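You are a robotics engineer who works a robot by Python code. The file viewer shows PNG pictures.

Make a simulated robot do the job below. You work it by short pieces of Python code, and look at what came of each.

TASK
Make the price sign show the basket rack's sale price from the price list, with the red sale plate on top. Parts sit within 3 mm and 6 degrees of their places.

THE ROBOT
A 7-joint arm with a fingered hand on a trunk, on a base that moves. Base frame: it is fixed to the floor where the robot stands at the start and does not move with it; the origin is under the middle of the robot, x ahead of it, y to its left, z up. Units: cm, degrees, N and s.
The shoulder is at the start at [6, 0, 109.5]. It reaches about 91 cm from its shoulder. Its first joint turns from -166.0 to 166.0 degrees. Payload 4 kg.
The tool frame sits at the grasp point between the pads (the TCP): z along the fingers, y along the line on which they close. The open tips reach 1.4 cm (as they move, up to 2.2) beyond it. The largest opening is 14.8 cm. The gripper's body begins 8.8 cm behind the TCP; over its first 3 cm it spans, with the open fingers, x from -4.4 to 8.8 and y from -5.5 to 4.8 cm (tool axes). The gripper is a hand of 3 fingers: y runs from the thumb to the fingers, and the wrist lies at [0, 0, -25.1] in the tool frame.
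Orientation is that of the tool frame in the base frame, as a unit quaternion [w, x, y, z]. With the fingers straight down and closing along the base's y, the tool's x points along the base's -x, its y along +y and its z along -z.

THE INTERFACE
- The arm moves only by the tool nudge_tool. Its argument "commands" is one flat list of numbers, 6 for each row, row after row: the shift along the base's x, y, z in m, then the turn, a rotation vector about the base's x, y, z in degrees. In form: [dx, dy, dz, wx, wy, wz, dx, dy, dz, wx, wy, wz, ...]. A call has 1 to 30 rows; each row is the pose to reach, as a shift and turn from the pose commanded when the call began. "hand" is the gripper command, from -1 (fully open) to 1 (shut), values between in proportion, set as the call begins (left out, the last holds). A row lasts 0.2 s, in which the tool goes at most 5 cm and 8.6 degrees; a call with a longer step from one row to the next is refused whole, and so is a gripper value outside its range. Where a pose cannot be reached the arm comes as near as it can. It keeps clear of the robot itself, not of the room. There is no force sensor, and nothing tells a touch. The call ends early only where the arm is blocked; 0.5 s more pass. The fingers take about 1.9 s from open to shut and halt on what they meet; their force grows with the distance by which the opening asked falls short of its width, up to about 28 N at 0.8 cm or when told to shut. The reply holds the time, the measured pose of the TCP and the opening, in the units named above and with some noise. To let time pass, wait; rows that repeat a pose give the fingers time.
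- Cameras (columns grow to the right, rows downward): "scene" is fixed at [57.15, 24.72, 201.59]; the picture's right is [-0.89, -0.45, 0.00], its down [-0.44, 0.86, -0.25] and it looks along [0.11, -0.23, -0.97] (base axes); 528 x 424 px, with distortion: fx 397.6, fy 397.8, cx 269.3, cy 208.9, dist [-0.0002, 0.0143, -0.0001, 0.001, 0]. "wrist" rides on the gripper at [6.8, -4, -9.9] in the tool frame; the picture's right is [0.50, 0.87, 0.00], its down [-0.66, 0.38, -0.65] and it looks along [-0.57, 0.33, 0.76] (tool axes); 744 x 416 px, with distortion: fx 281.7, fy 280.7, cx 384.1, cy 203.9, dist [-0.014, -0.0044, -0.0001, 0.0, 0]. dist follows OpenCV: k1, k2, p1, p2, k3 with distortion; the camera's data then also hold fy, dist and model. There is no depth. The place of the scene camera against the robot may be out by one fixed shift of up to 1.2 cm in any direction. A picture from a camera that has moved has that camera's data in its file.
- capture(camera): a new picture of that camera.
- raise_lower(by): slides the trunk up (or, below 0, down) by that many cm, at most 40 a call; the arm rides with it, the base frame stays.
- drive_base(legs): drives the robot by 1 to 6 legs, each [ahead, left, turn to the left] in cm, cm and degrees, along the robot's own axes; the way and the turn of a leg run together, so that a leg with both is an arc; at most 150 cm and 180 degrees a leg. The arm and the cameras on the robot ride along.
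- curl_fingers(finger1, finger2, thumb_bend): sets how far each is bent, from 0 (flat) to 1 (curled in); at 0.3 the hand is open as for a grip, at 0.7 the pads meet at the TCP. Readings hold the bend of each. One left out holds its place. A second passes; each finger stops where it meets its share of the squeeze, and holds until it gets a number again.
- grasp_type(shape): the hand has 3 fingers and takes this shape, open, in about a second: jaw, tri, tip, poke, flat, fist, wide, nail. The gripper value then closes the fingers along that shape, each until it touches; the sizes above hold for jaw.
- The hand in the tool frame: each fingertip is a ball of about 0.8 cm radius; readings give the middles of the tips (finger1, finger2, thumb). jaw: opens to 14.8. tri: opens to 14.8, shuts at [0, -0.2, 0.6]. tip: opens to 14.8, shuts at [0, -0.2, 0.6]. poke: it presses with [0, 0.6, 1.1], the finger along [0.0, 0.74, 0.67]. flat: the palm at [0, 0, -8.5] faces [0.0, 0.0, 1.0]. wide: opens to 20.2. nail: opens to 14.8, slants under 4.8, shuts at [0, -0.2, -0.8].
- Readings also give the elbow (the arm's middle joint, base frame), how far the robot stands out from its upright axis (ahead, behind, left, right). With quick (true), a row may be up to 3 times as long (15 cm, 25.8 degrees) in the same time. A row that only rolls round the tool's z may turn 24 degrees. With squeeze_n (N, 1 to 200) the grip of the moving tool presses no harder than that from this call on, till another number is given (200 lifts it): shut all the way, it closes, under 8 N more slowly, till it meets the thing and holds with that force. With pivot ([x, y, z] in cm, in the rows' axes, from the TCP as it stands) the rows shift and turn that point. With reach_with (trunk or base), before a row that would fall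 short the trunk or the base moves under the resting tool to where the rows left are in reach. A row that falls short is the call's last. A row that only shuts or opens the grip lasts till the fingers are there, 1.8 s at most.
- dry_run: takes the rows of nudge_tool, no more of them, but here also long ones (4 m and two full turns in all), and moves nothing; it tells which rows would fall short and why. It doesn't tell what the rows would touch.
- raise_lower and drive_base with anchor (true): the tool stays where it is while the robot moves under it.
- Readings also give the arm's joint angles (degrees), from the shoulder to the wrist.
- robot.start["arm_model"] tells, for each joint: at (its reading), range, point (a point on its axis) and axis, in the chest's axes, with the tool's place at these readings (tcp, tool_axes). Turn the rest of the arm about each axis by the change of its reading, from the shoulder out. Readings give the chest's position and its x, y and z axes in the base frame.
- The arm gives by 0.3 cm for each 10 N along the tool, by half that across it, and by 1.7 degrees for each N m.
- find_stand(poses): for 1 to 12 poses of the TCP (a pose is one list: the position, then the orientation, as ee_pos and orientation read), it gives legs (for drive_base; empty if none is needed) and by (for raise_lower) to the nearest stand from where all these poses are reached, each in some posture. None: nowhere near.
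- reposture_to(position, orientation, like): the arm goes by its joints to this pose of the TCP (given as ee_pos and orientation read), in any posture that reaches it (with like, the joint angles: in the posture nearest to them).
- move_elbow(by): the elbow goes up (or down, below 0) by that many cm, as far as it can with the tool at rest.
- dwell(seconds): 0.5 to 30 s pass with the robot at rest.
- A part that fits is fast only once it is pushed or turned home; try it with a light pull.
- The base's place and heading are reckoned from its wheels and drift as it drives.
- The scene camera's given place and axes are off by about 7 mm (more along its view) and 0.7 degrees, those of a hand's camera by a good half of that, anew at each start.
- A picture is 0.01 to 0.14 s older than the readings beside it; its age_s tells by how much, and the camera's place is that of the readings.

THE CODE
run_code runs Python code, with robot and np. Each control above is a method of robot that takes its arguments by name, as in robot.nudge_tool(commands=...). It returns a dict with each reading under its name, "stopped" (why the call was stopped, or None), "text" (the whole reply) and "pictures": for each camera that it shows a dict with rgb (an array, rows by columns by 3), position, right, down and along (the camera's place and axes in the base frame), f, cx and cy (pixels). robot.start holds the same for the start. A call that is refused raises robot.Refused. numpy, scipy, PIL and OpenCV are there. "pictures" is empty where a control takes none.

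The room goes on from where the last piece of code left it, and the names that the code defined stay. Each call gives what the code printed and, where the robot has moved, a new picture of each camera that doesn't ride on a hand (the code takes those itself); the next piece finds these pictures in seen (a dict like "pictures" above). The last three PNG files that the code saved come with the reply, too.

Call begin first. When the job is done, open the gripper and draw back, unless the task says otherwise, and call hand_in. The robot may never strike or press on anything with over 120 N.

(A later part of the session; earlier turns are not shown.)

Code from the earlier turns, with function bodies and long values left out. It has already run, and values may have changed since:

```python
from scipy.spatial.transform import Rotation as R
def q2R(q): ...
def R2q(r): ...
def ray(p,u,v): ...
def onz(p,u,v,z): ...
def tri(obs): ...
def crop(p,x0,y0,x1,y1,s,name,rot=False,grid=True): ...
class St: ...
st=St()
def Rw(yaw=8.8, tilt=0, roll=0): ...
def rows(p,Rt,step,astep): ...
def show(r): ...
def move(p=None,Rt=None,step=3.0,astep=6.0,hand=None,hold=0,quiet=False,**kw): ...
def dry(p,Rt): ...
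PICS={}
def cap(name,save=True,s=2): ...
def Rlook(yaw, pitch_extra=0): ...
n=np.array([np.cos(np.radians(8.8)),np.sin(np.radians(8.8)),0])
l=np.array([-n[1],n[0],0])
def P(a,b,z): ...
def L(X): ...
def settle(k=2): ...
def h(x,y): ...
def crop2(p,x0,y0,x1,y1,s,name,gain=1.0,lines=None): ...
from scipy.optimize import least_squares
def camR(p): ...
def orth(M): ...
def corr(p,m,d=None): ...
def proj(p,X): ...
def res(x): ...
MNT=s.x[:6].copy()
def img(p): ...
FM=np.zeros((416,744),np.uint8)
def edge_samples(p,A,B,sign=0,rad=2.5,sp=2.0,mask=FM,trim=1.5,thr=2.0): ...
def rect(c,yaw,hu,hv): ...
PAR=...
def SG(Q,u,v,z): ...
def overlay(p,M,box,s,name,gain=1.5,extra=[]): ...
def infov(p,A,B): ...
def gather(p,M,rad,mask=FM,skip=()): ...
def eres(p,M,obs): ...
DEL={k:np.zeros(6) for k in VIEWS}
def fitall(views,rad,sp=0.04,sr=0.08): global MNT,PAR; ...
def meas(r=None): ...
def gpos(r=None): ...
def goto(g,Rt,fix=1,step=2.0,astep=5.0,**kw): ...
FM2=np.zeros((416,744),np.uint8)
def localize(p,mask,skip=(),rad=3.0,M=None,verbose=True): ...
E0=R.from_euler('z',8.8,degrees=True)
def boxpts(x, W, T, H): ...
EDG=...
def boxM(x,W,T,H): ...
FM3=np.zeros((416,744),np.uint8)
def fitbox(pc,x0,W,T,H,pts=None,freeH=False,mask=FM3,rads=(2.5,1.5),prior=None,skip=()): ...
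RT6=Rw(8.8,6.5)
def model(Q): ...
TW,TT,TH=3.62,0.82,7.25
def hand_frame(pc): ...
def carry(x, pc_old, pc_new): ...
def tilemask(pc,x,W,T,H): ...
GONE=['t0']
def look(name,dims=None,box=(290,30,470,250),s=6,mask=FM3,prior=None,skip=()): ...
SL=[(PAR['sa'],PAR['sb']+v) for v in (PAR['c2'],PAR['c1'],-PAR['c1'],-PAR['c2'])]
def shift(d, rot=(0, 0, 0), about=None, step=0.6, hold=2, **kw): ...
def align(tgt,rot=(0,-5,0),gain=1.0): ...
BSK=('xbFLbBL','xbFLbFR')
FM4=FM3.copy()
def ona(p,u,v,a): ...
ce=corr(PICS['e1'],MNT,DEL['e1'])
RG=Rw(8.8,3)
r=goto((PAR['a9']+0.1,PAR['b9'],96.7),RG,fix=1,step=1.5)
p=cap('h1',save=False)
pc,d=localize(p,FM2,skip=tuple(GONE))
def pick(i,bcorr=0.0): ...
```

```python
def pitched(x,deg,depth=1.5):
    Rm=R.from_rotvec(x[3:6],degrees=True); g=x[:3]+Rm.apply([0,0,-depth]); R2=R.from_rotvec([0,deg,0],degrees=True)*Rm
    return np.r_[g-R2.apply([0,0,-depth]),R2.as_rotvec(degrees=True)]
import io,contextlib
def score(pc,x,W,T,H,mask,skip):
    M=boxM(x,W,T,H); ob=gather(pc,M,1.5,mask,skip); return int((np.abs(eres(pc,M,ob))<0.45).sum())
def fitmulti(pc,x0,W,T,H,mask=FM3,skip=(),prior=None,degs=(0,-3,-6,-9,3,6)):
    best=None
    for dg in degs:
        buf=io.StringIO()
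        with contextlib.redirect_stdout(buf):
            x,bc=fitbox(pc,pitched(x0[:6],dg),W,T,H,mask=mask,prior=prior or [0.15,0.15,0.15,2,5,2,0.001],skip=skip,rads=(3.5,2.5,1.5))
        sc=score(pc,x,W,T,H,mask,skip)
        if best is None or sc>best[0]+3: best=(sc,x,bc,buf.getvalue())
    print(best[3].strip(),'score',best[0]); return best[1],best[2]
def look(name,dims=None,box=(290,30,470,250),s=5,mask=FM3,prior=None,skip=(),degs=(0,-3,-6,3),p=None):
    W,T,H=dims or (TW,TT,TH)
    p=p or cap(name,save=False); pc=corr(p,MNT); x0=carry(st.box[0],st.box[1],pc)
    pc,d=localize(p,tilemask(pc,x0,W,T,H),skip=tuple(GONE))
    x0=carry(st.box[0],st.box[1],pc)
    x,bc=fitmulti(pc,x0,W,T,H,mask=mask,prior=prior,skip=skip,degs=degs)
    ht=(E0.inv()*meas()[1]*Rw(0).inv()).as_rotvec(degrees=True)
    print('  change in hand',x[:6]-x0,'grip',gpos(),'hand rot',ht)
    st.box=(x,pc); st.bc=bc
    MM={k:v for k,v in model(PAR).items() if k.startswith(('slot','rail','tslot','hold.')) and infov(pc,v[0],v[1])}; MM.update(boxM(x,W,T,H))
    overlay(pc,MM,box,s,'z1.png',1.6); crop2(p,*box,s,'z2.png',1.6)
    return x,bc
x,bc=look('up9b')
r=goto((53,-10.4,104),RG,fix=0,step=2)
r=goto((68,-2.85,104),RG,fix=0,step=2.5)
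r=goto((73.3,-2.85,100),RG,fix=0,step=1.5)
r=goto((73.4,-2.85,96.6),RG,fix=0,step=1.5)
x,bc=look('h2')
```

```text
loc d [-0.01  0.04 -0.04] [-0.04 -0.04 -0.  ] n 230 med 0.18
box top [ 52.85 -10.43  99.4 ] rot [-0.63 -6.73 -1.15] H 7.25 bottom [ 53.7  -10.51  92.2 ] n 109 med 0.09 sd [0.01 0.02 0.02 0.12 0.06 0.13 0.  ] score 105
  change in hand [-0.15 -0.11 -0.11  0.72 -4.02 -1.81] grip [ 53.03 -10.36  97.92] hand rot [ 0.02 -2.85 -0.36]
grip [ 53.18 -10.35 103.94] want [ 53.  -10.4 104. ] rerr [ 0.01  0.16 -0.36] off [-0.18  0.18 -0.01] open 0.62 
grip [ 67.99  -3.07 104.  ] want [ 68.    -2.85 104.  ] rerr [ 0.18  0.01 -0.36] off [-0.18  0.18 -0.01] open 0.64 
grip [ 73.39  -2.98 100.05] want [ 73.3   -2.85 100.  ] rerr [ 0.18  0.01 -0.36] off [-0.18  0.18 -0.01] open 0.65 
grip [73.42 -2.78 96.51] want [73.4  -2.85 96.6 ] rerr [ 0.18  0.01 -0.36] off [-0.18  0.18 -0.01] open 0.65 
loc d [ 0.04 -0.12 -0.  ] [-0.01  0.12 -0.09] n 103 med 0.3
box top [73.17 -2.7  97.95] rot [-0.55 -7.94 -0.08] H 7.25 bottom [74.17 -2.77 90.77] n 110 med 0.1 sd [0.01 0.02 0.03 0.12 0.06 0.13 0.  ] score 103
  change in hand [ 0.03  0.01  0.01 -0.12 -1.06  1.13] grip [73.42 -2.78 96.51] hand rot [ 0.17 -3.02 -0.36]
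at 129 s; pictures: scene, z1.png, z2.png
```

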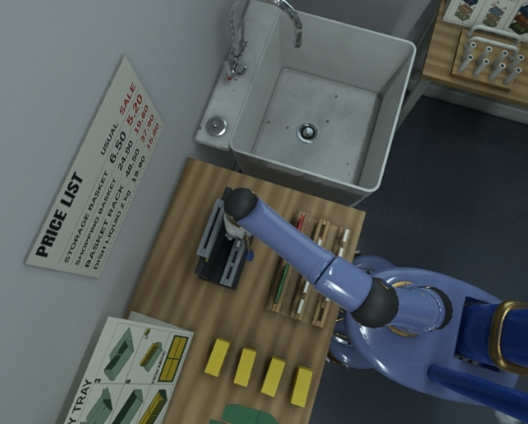

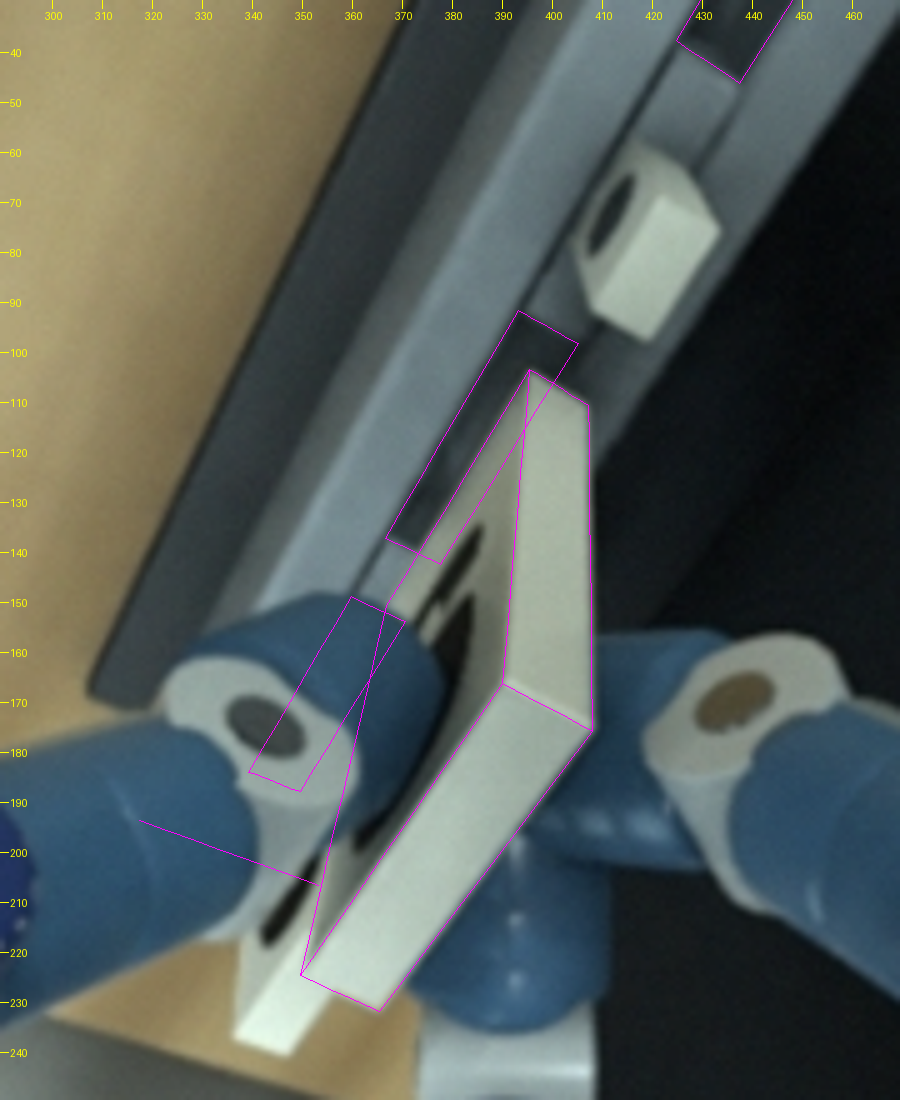

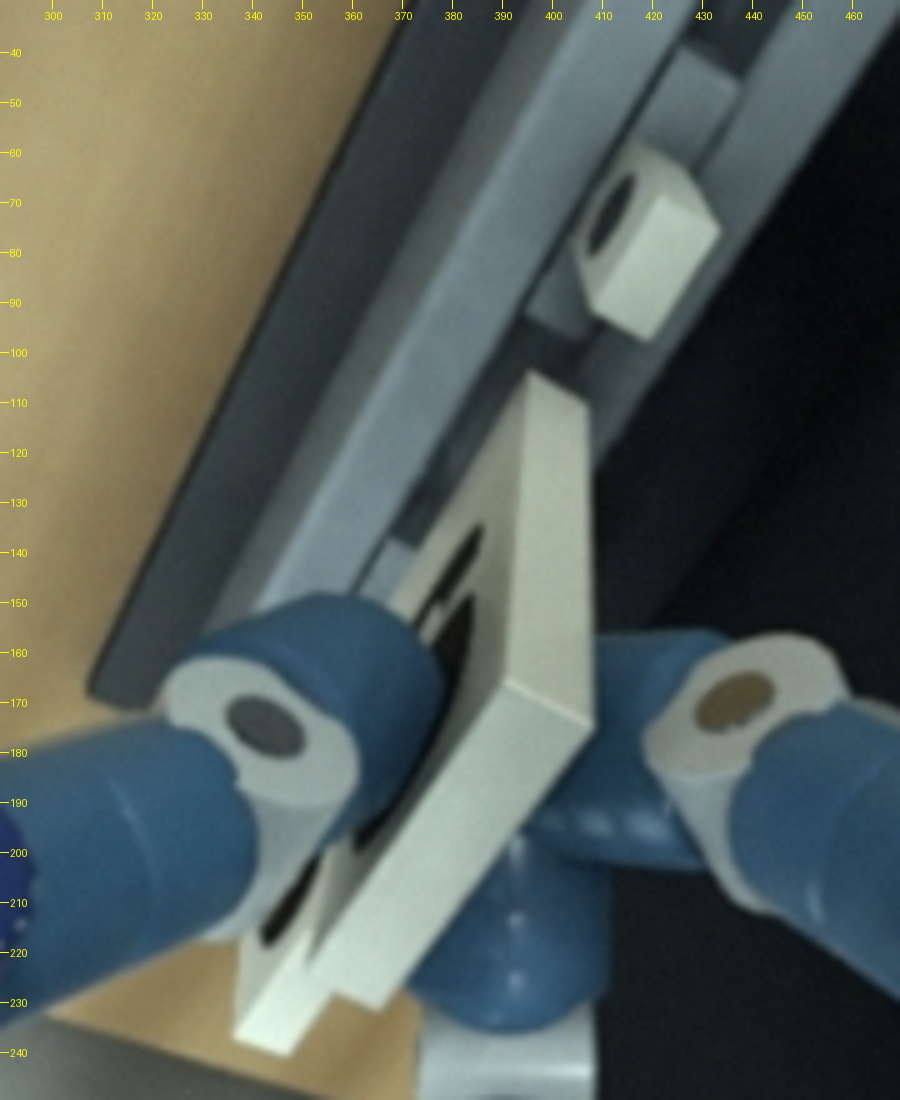

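```python
GONE.append('slot3')
r=align((74.27,-2.85,89.25),rot=(0,-7.2,0))
x,bc=look('h3',degs=(0,))
```

```text
loc d [ 0.02 -0.06 -0.07] [ 0.09 -0.02 -0.13] n 66 med 0.37
box top [73.34 -2.96 96.52] rot [-0.39 -7.56 -0.17] H 7.25 bottom [74.29 -3.01 89.33] n 112 med 0.09 sd [0.01 0.02 0.03 0.14 0.06 0.12 0.  ] score 106
  change in hand [ 0.    0.   -0.01 -0.09 -0.01 -0.05] grip [73.61 -3.   95.  ] hand rot [ 0.53 -2.56 -0.2 ]
at 130 s; pictures: scene, z1.png, z2.png
```

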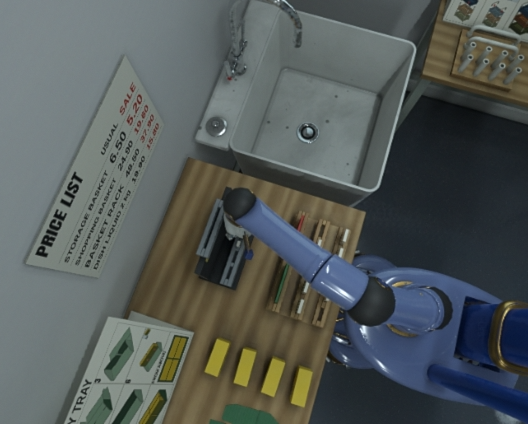

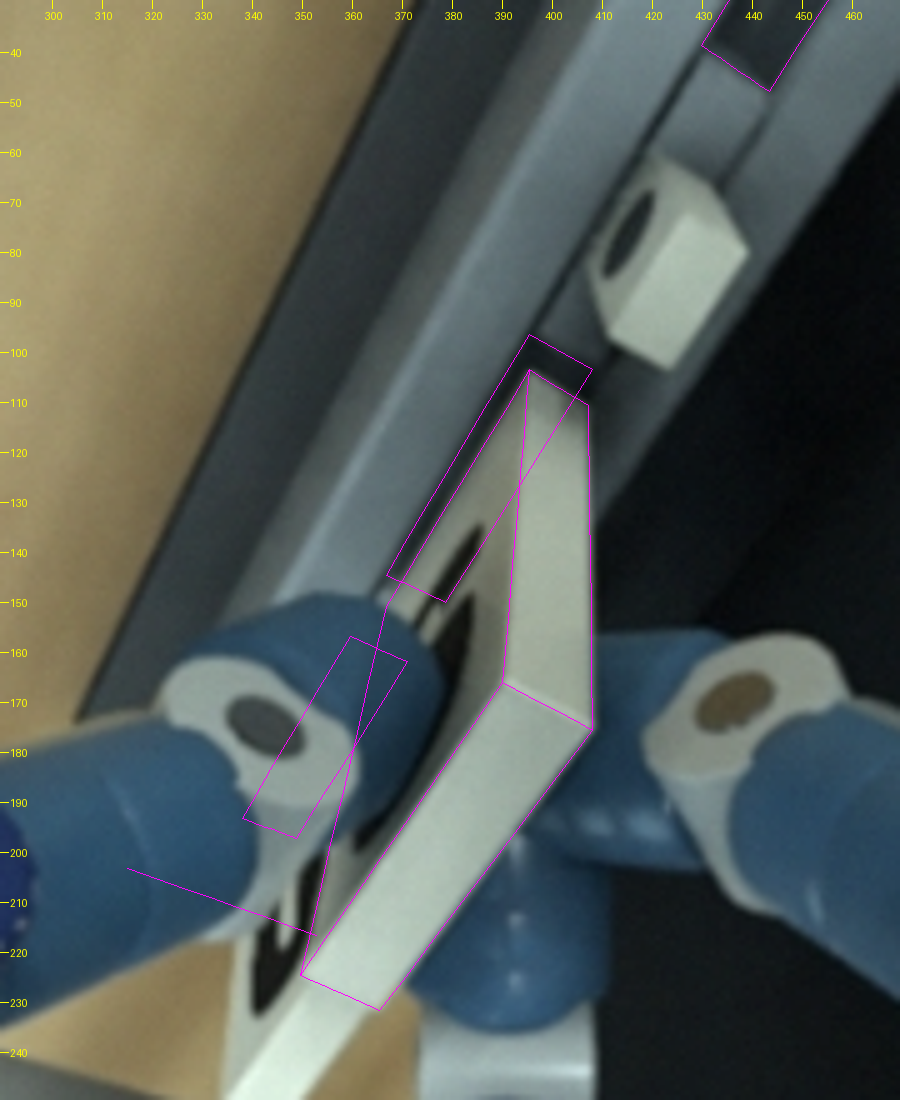

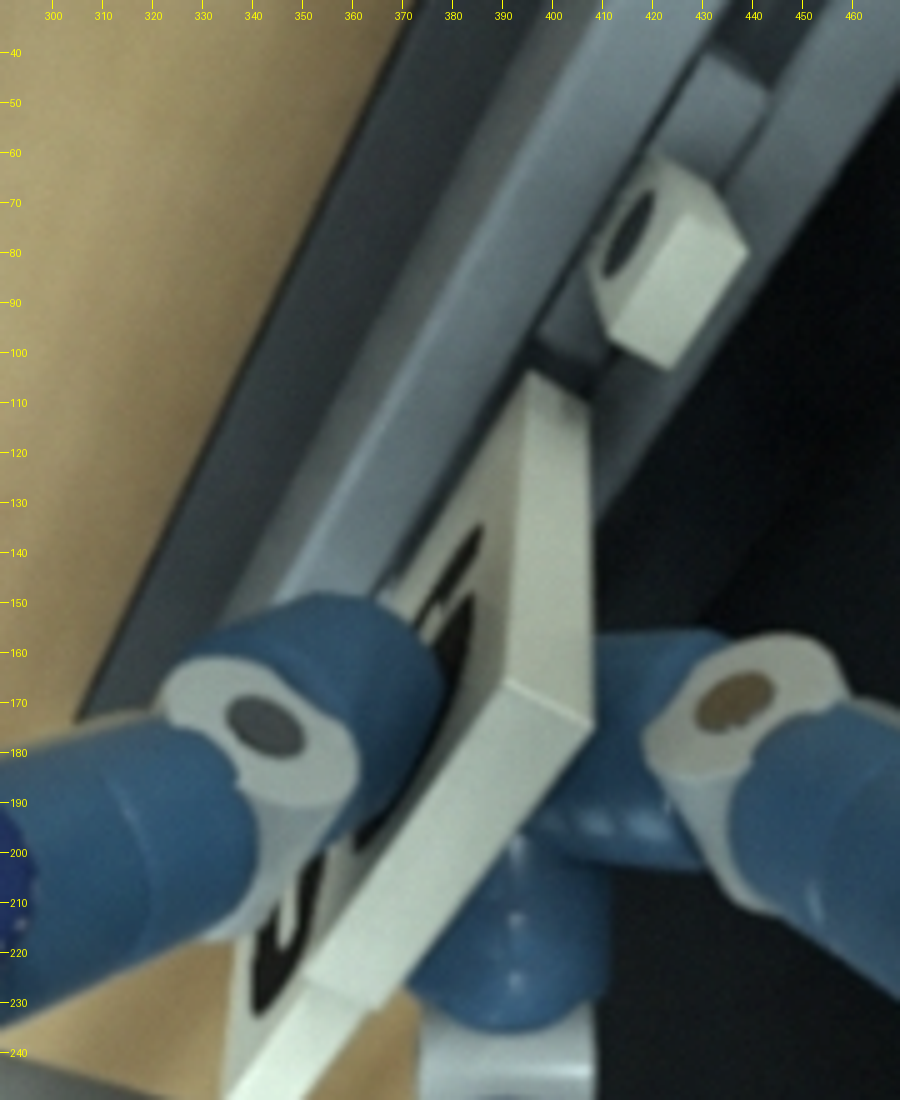

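```python
r=shift((-0.04,0.14,-0.35))
x,bc=look('h4',degs=(0,))
```

```text
loc d [0.04 0.05 0.08] [-0.05  0.01 -0.04] n 52 med 0.41
box top [73.34 -2.61 96.11] rot [-0.44 -7.52  0.05] H 7.25 bottom [74.29 -2.67 88.93] n 111 med 0.1 sd [0.01 0.02 0.03 0.13 0.06 0.13 0.  ] score 105
  change in hand [ 0.01 -0.02 -0.02 -0.02 -0.13  0.11] grip [73.47 -2.79 94.71] hand rot [ 0.53 -2.56 -0.2 ]
at 131 s; pictures: scene, z1.png, z2.png
```

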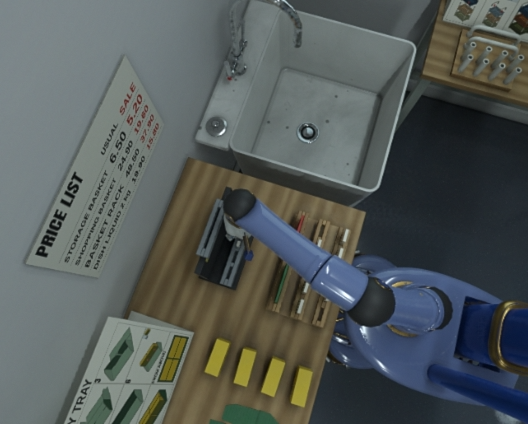

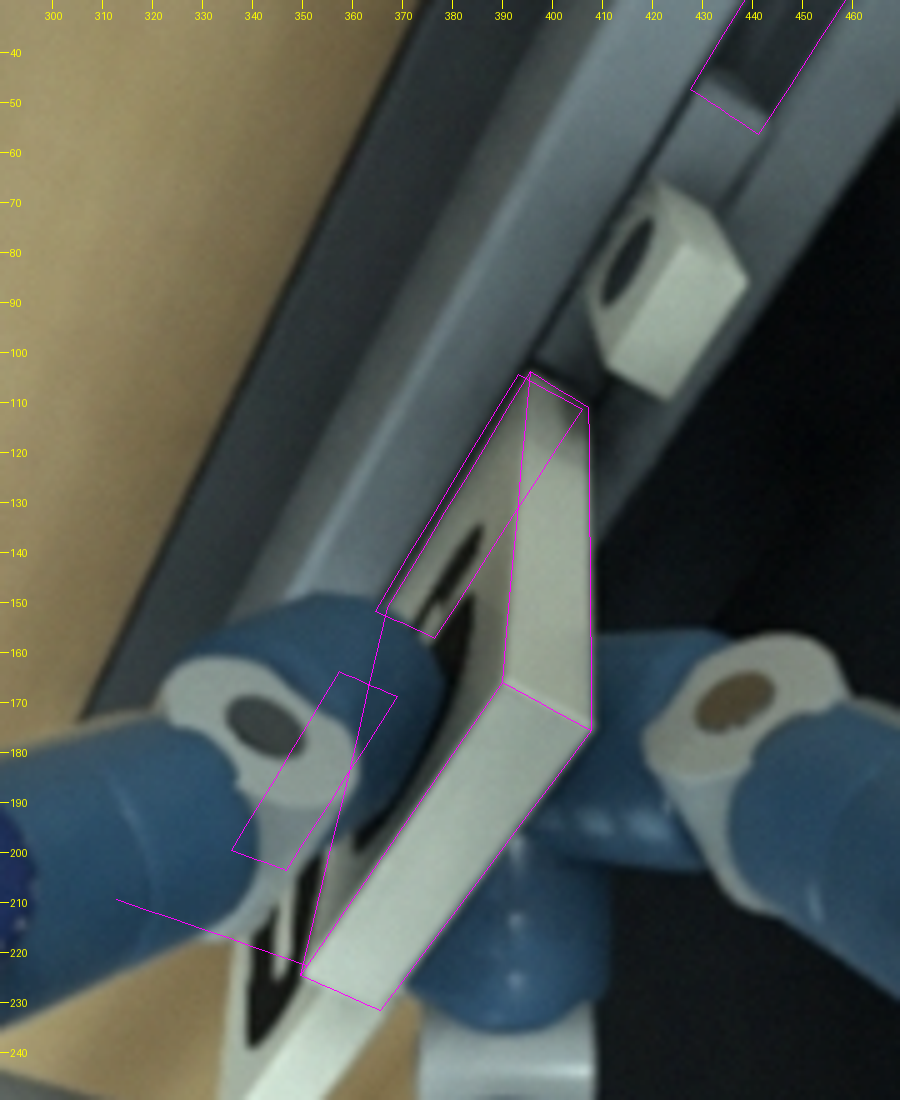

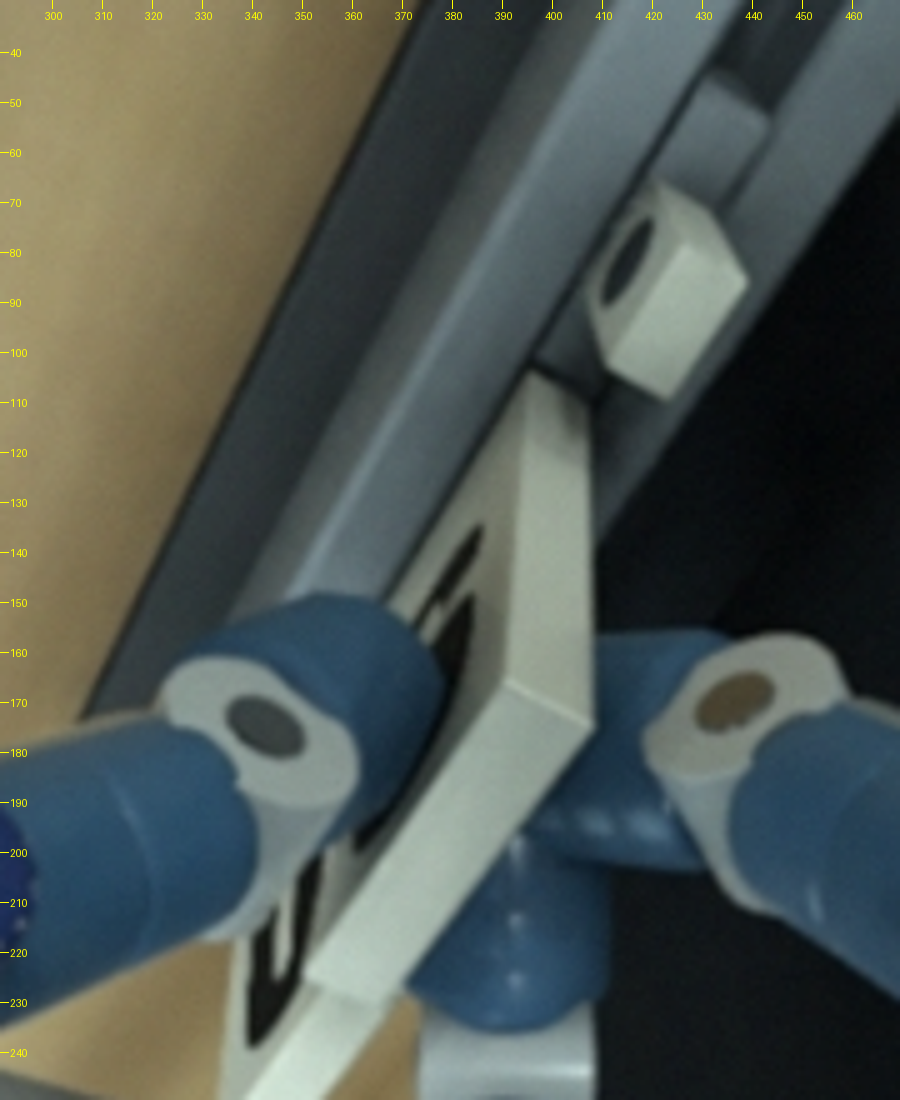

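```python
def localize(p,mask,skip=(),rad=3.0,M=None,verbose=True):
    M=M or model(PAR); best=None
    for db in (0,-0.15,0.15):
        d=np.r_[db*l,0,0,0]
        for rr in (4.0,2.5,2.0):
            ob=gather(corr(p,MNT,d),M,rr,mask,skip)
            w=np.concatenate([np.full(len(o[1]),2.0 if o[0][-1] in 'LR' and o[0].startswith(('slot','dot','tslot')) else 1.0) for o in ob])
            def f(x):
                e=eres(corr(p,MNT,x),M,ob)/(0.5 if rr<3 else 1.2)
                return np.r_[w*np.sign(e)*np.sqrt(np.log1p(e*e)),x[:3]/0.08,x[3:]/0.12]
            d=least_squares(f,d).x
        e=eres(corr(p,MNT,d),M,ob); sc=(w*w*np.exp(-e*e/0.5)).sum()
        if best is None or sc>best[0]: best=(sc,d,e)
    sc,d,e=best
    if verbose: print('loc d',L(d[:3]),d[3:],'n',len(e),'med',np.median(np.abs(e)).round(2))
    return corr(p,MNT,d),d
x,bc=look('h4',degs=(0,),p=PICS['h4'])
r=shift((0.0,0.0,-0.65),step=0.2); show(r)
x,bc=look('h5',degs=(0,),mask=FM4,skip=BSK)
```

```text
loc d [ 0.01 -0.17  0.12] [ 0.06 -0.05  0.01] n 61 med 0.41
box top [73.33 -2.81 96.15] rot [-0.33 -7.6   0.1 ] H 7.25 bottom [74.29 -2.85 88.96] n 111 med 0.1 sd [0.01 0.02 0.03 0.13 0.06 0.13 0.  ] score 105
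  change in hand [ 0.   -0.   -0.    0.01  0.   -0.  ] grip [73.47 -2.79 94.71] hand rot [ 0.53 -2.56 -0.2 ]
pos [73.57  8.6  94.59] err [ 0.3  -0.04 -0.1 ] rerr [-0.17 -0.26 -0.21] open 0.65 stop None t 132.2
loc d [ 0.   -0.02  0.09] [-0.    0.02  0.04] n 57 med 0.31
box top [73.31 -2.76 95.55] rot [-0.29 -7.81 -0.08] H 7.25 bottom [74.3  -2.79 88.37] n 83 med 0.13 sd [0.02 0.03 0.04 0.38 0.26 0.17 0.  ] score 79
  change in hand [-0.03  0.02  0.03  0.   -0.29 -0.24] grip [73.65 -2.75 93.97] hand rot [ 0.53 -2.56 -0.2 ]
at 132 s; pictures: scene, z1.png, z2.png
```

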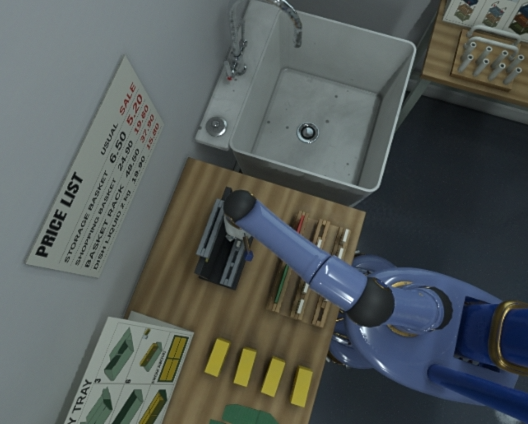

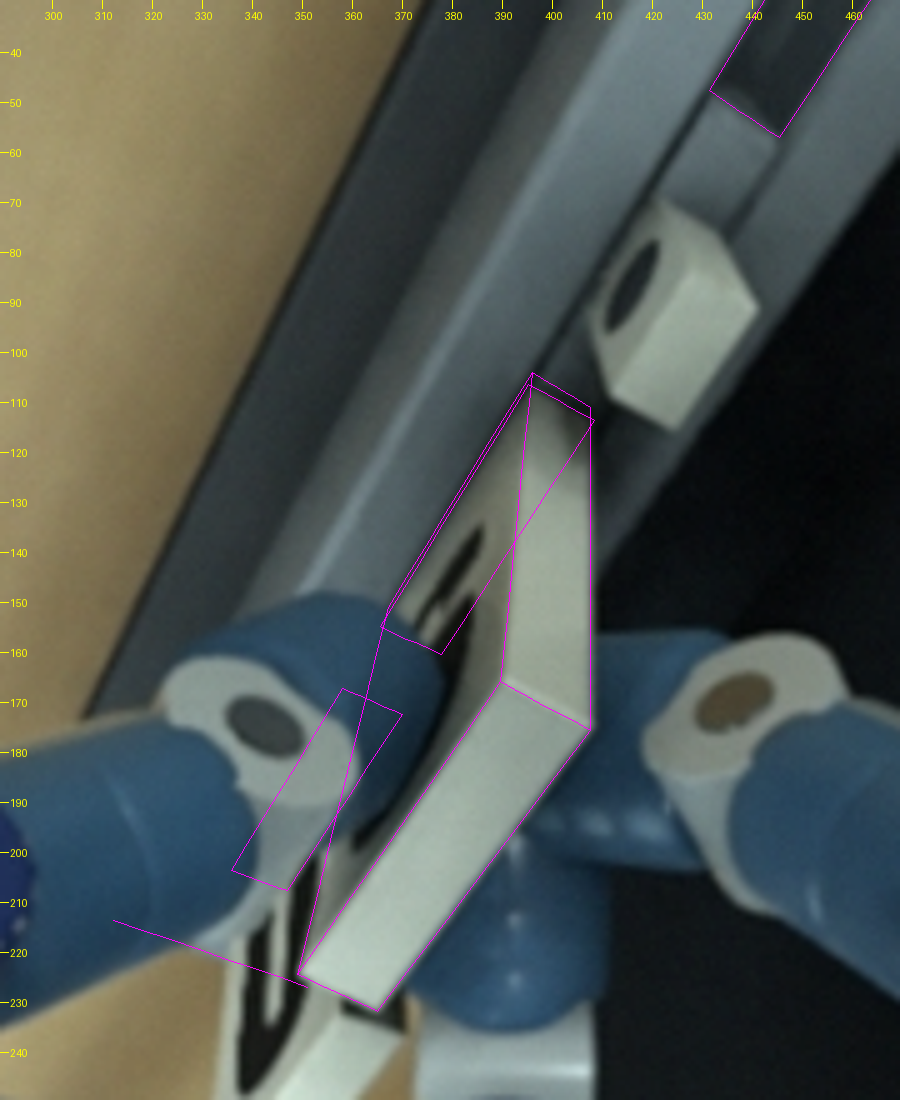

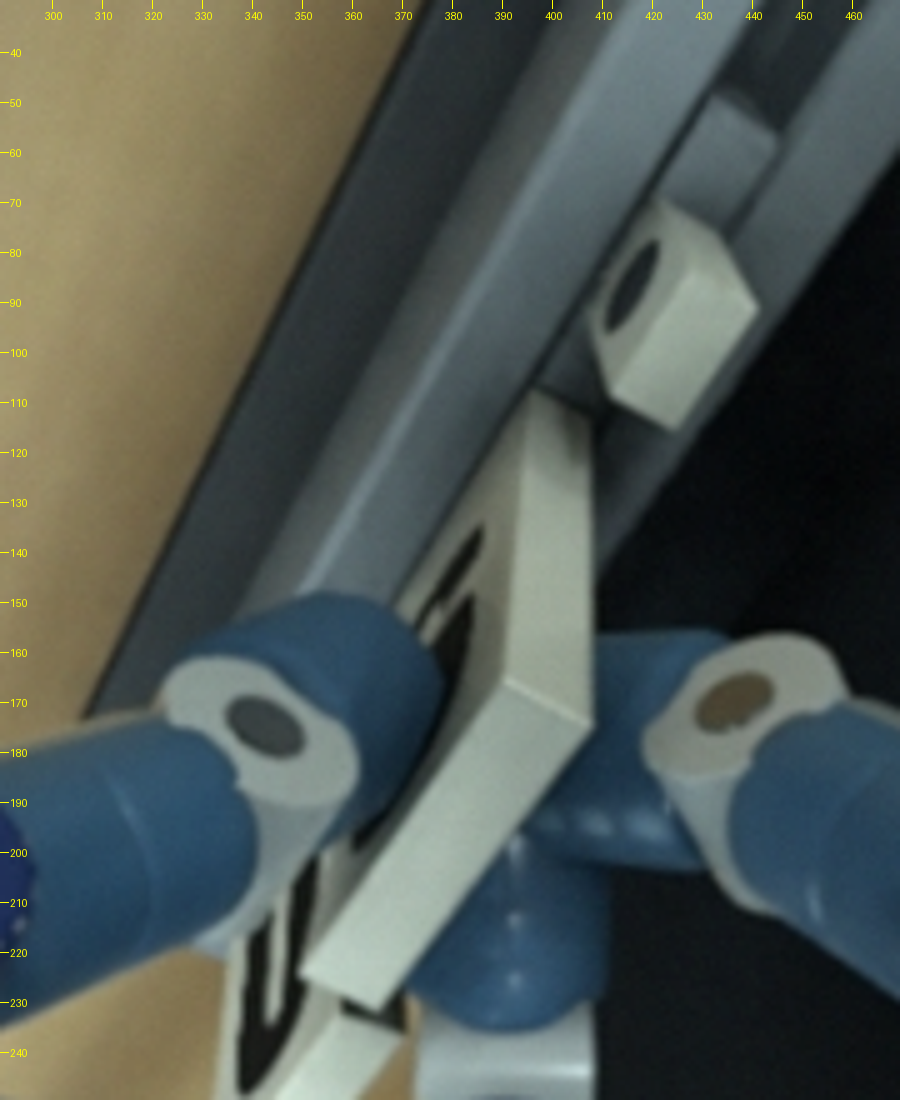

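```python
r=shift((0.22,-0.03,-0.35),(0,-2.0,0),gpos(),step=0.15,hold=0)
r=shift((0.35,0,-0.3),(0,-3.0,0),gpos(),step=0.15); show(r)
x,bc=look('h6',degs=(0,3,6,9,12),mask=FM4,skip=BSK)
```

```text
pos [74.02  8.61 94.17] err [ 0.24 -0.08  0.1 ] rerr [-0.03  0.11  0.18] open 0.72 stop None t 134.4
loc d [-0.05 -0.08  0.11] [-0.   -0.05  0.05] n 64 med 0.54
box top [73.9  -2.72 95.05] rot [-0.67 -3.04  0.  ] H 7.25 bottom [74.29 -2.81 87.81] n 89 med 0.07 sd [0.02 0.03 0.03 0.35 0.36 0.21 0.  ] score 87
  change in hand [ 0.29  0.05  0.1  -0.54  9.64 -0.16] grip [74.14 -2.81 93.52] hand rot [ 0.75 -7.21  0.22]
at 134 s; pictures: scene, z1.png, z2.png
```

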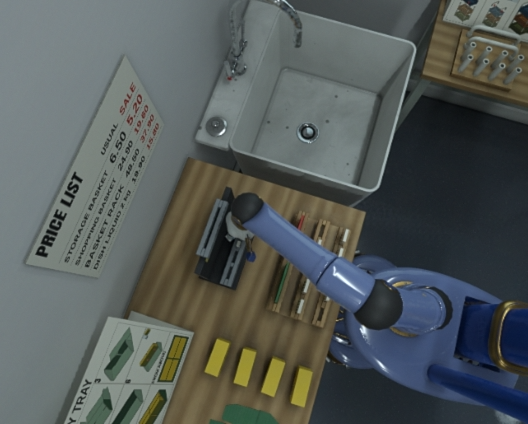

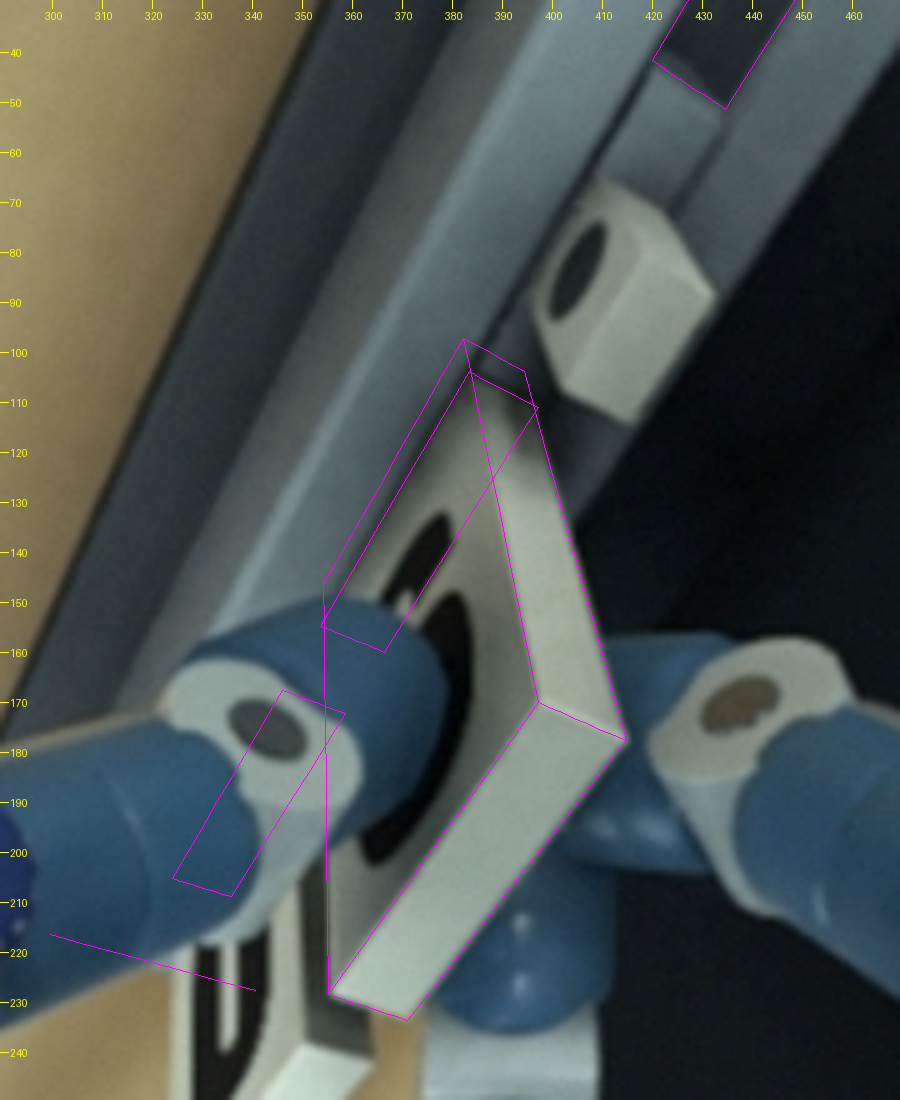

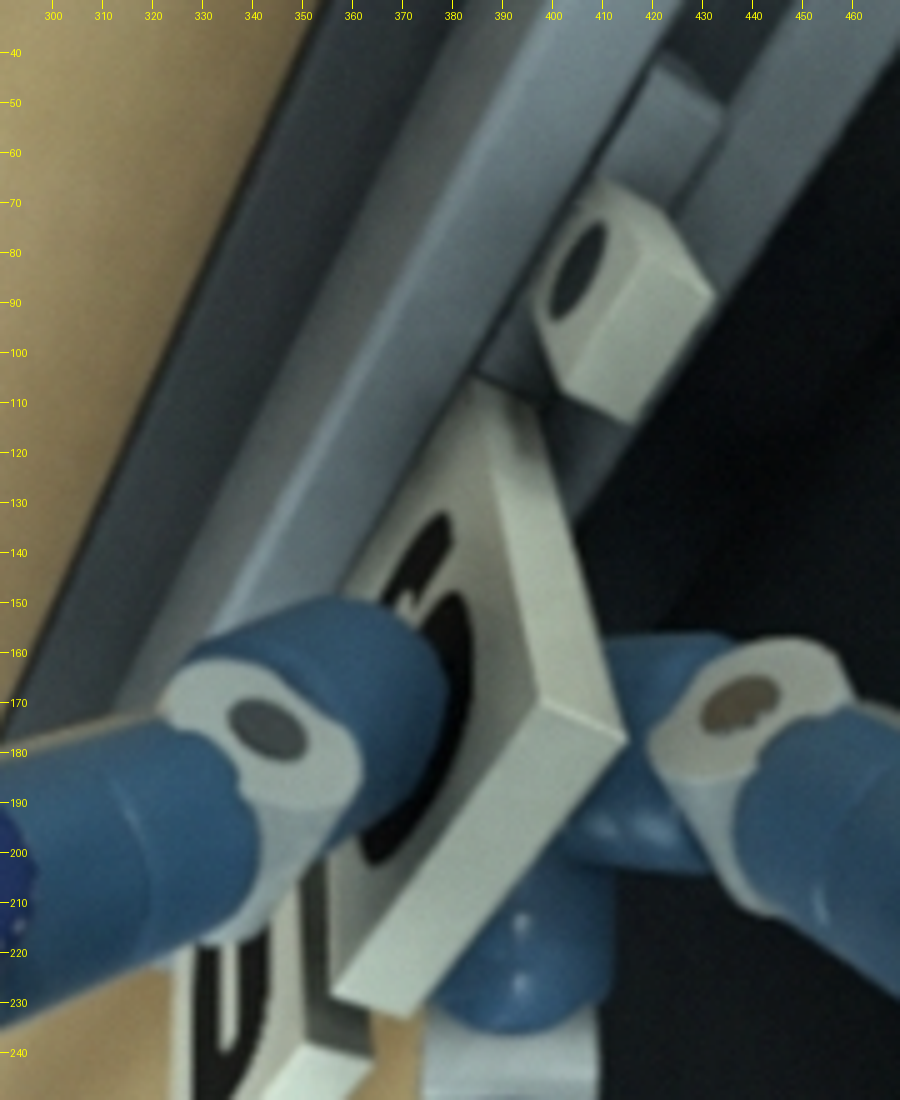

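```python
r=shift((0.18,-0.03,-0.3),(0,-1.0,0),gpos(),step=0.15,hold=0)
r=shift((0.0,0,-0.55),step=0.15); show(r)
x,bc=look('h7',degs=(0,3),mask=FM4,skip=BSK)
```

```text
pos [74.05  8.47 93.57] err [ 0.1  -0.22  0.34] rerr [-0.12  0.29  0.1 ] open 0.77 stop None t 136.6
loc d [ 0.   -0.03  0.16] [ 0.08 -0.08 -0.08] n 56 med 0.2
box top [74.2  -2.81 94.55] rot [ 0.46 -0.57  0.14] H 7.25 bottom [74.27 -2.75 87.3 ] n 89 med 0.09 sd [0.02 0.03 0.03 0.33 0.38 0.23 0.  ] score 84
  change in hand [ 0.15 -0.03  0.11  1.15  3.48  0.12] grip [74.16 -2.95 92.92] hand rot [ 0.68 -8.03  0.15]
at 137 s; pictures: scene, z1.png, z2.png
```

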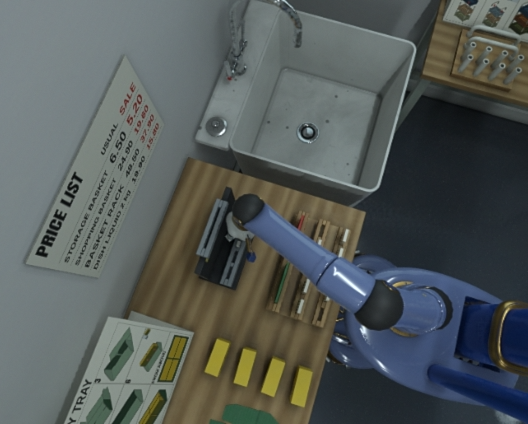

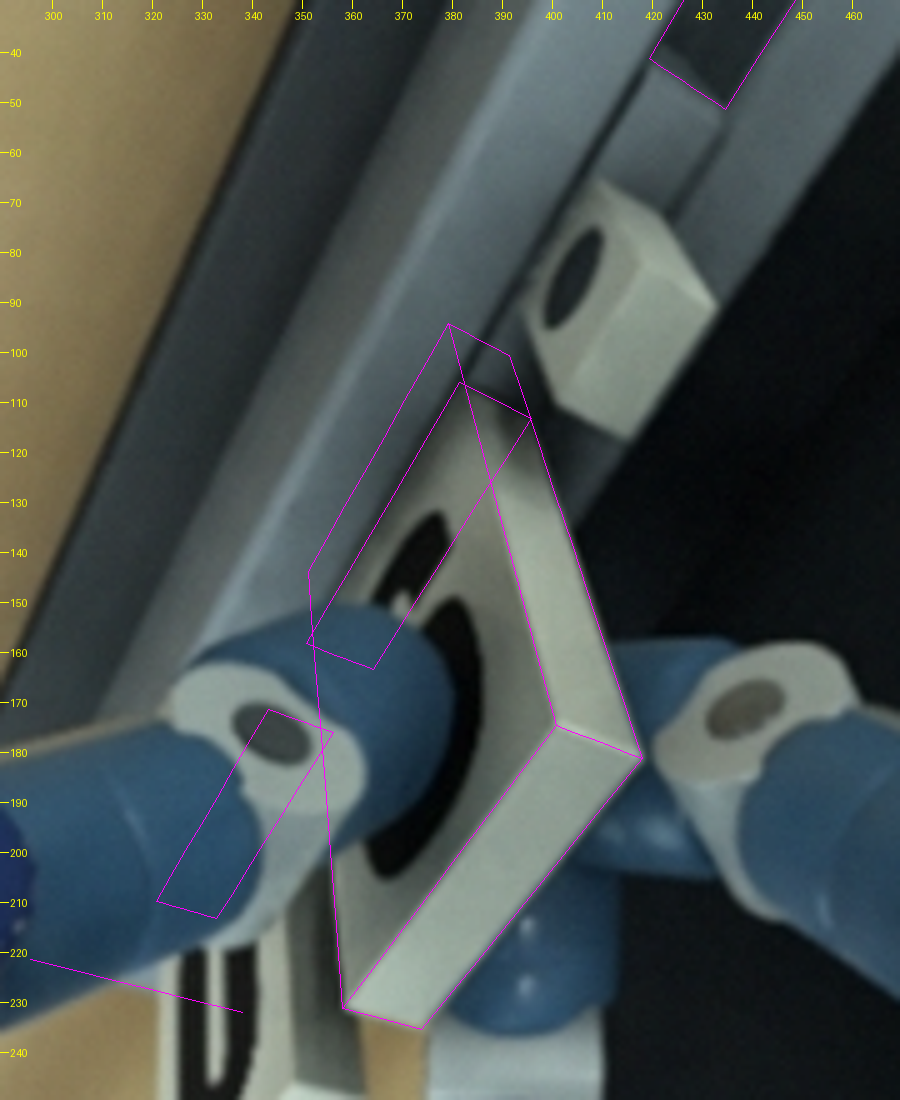

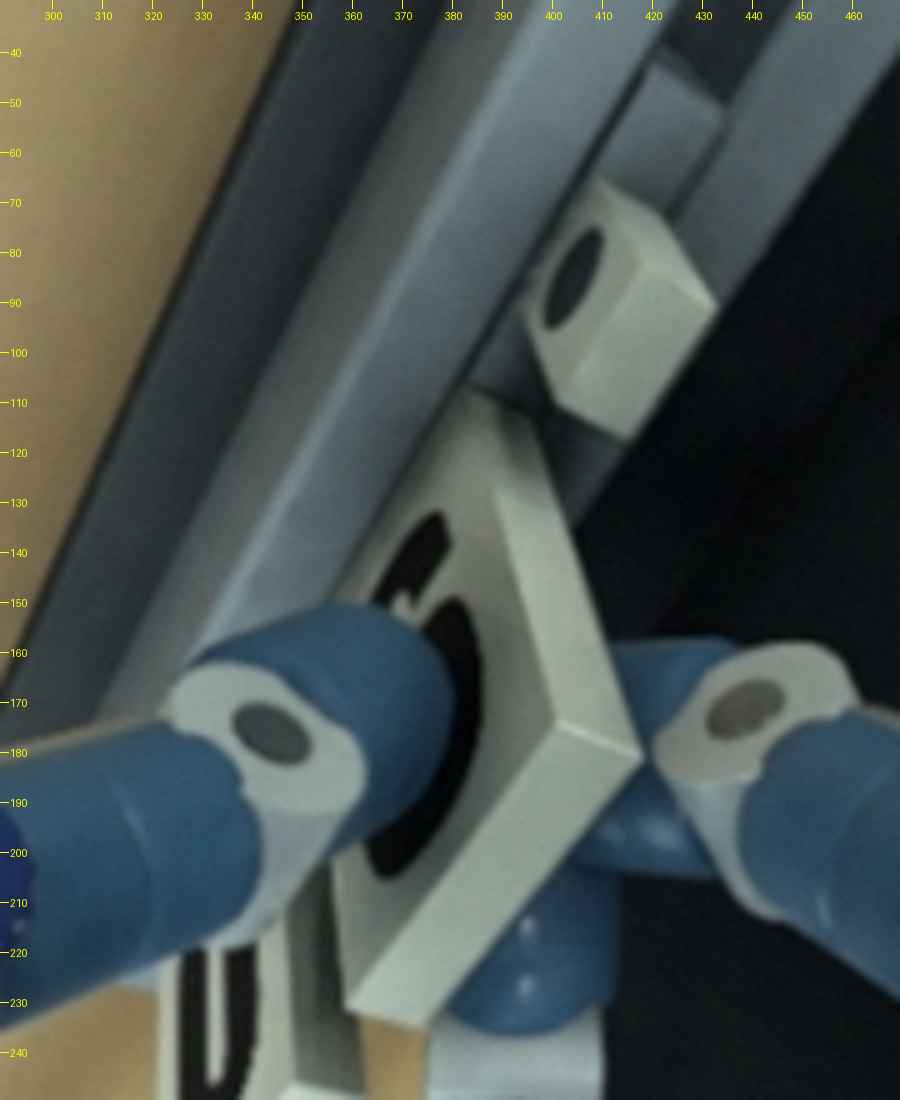

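```python
def release():
    r=shift((0.03,0,0.25),step=0.15,hold=0)
    r=move(hand=0.55,hold=3,quiet=True)
    r=shift((-0.15,0,3.2),step=0.6,hold=0)
    g=gpos(); r=goto((70,g[1],103),RT6,fix=0,step=1.5)
release()
def frontview(name,b=0.75):
    r=move(P(63,b,104),Rlook(8.8,10),hand=-1,hold=2)
    p=cap(name,save=False); pc,d=localize(p,FM,skip=tuple(GONE)+('slot',))
    return p,pc
p,pc=frontview('v1')
def tileM(js):
    M={}
    for j in js:
        o=boxpts(np.r_[SL[j][0],SL[j][1],94.37,0,0,0],TW,TT,5.65)
        for a,b in EDG: M[f'{j}{a}{b}']=(o[a],o[b],0)
    return M
overlay(pc,tileM([2,3]),(250,100,540,280),5,'z1.png',1.5)
```

```text
grip [ 69.99  -2.81 103.04] want [ 70.    -2.83 103.  ] rerr [ 0.09 -0.08 -0.19] off [-0.18  0.18 -0.01] open 3.27 
pos [ 62.36  10.45 103.91] err [ 0.22  0.07 -0.09] rerr [-0.01 -0.09  0.02] open 14.71 stop None t 145.0
loc d [-0.02 -0.03  0.05] [ 0.05 -0.09 -0.07] n 278 med 0.14
at 145 s; pictures: scene, z1.png
```

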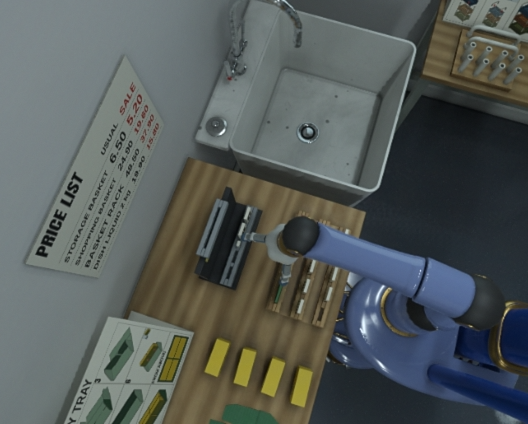

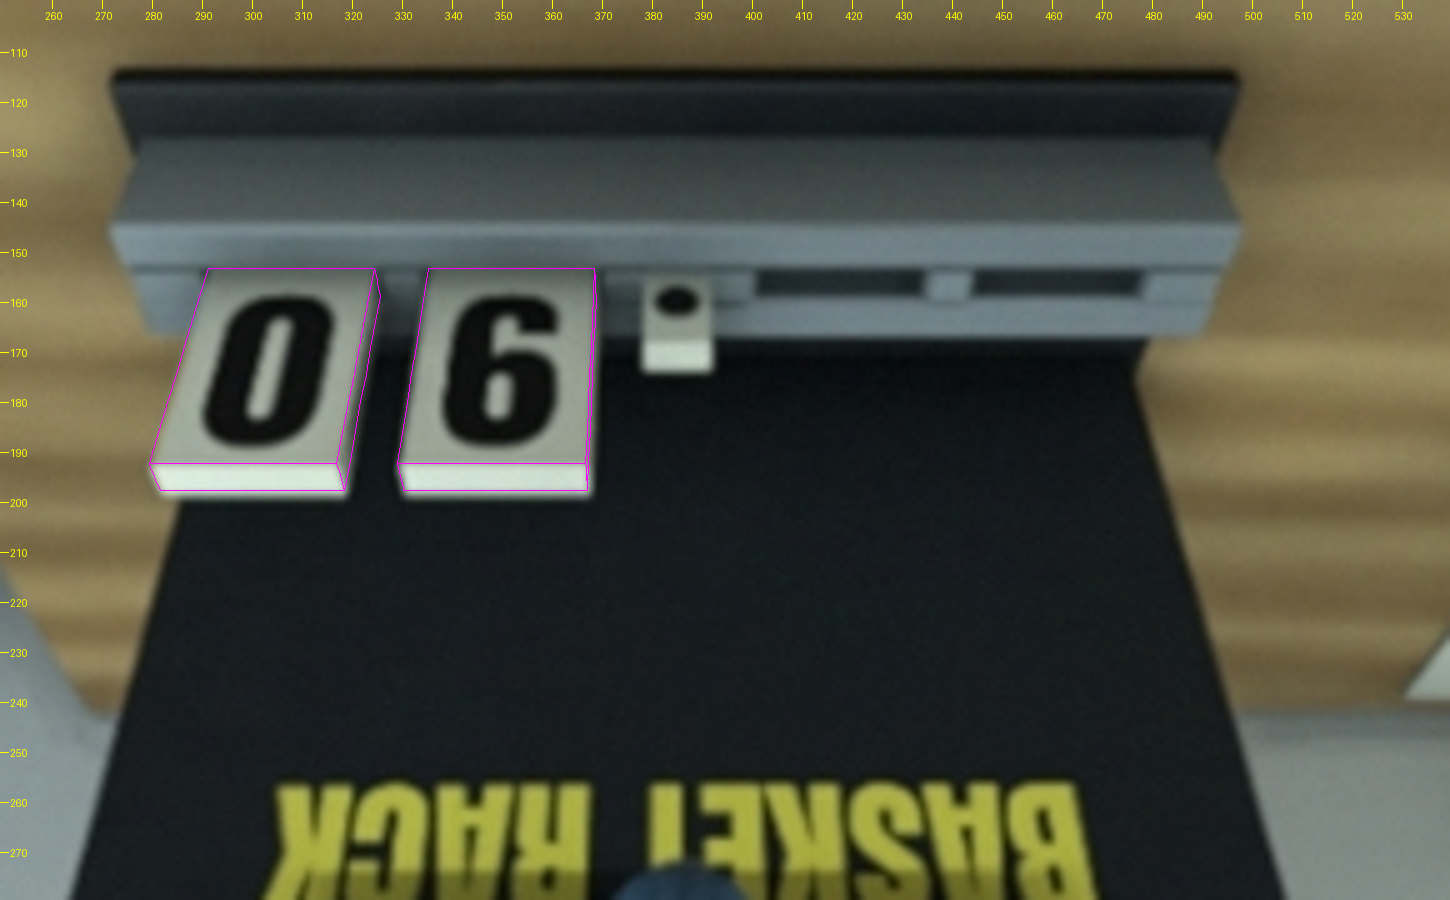

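```python
GONE.append('slot2')
def approach(i):
    zt=PAR['z1'] if i<5 else PAR['z2']; a,b=PAR[f'a{i}'],PAR[f'b{i}']
    r=goto((a+0.1,b,103),RG,fix=0,step=2.5,hand=0.45)
    r=goto((a+0.1,b,zt+1.9),RG,fix=1,step=1.5)
    p=cap(f'ap{i}',save=False); pc,d=localize(p,FM2,skip=tuple(GONE))
    overlay(pc,{k:v for k,v in model(PAR).items() if infov(pc,v[0],v[1]) and not k.startswith(tuple(GONE))},(0,0,744,416),2,'z3.png',1.3)
    return L(d[:3])
RG=Rw(8.8,5)
d=approach(7)
```

```text
grip [ 53.02   0.9  103.15] want [ 52.92   0.76 103.  ] rerr [ 0.19 -0.11  0.05] off [-0.18  0.18 -0.01] open 4.16 
grip [53.05  0.72 96.79] want [52.92  0.76 96.73] rerr [ 0.12 -0.03 -0.27] off [-0.09 -0.07  0.1 ] open 4.16 
loc d [-0.01 -0.02  0.03] [ 0.01 -0.01 -0.04] n 291 med 0.24
at 150 s; pictures: scene, z3.png
```

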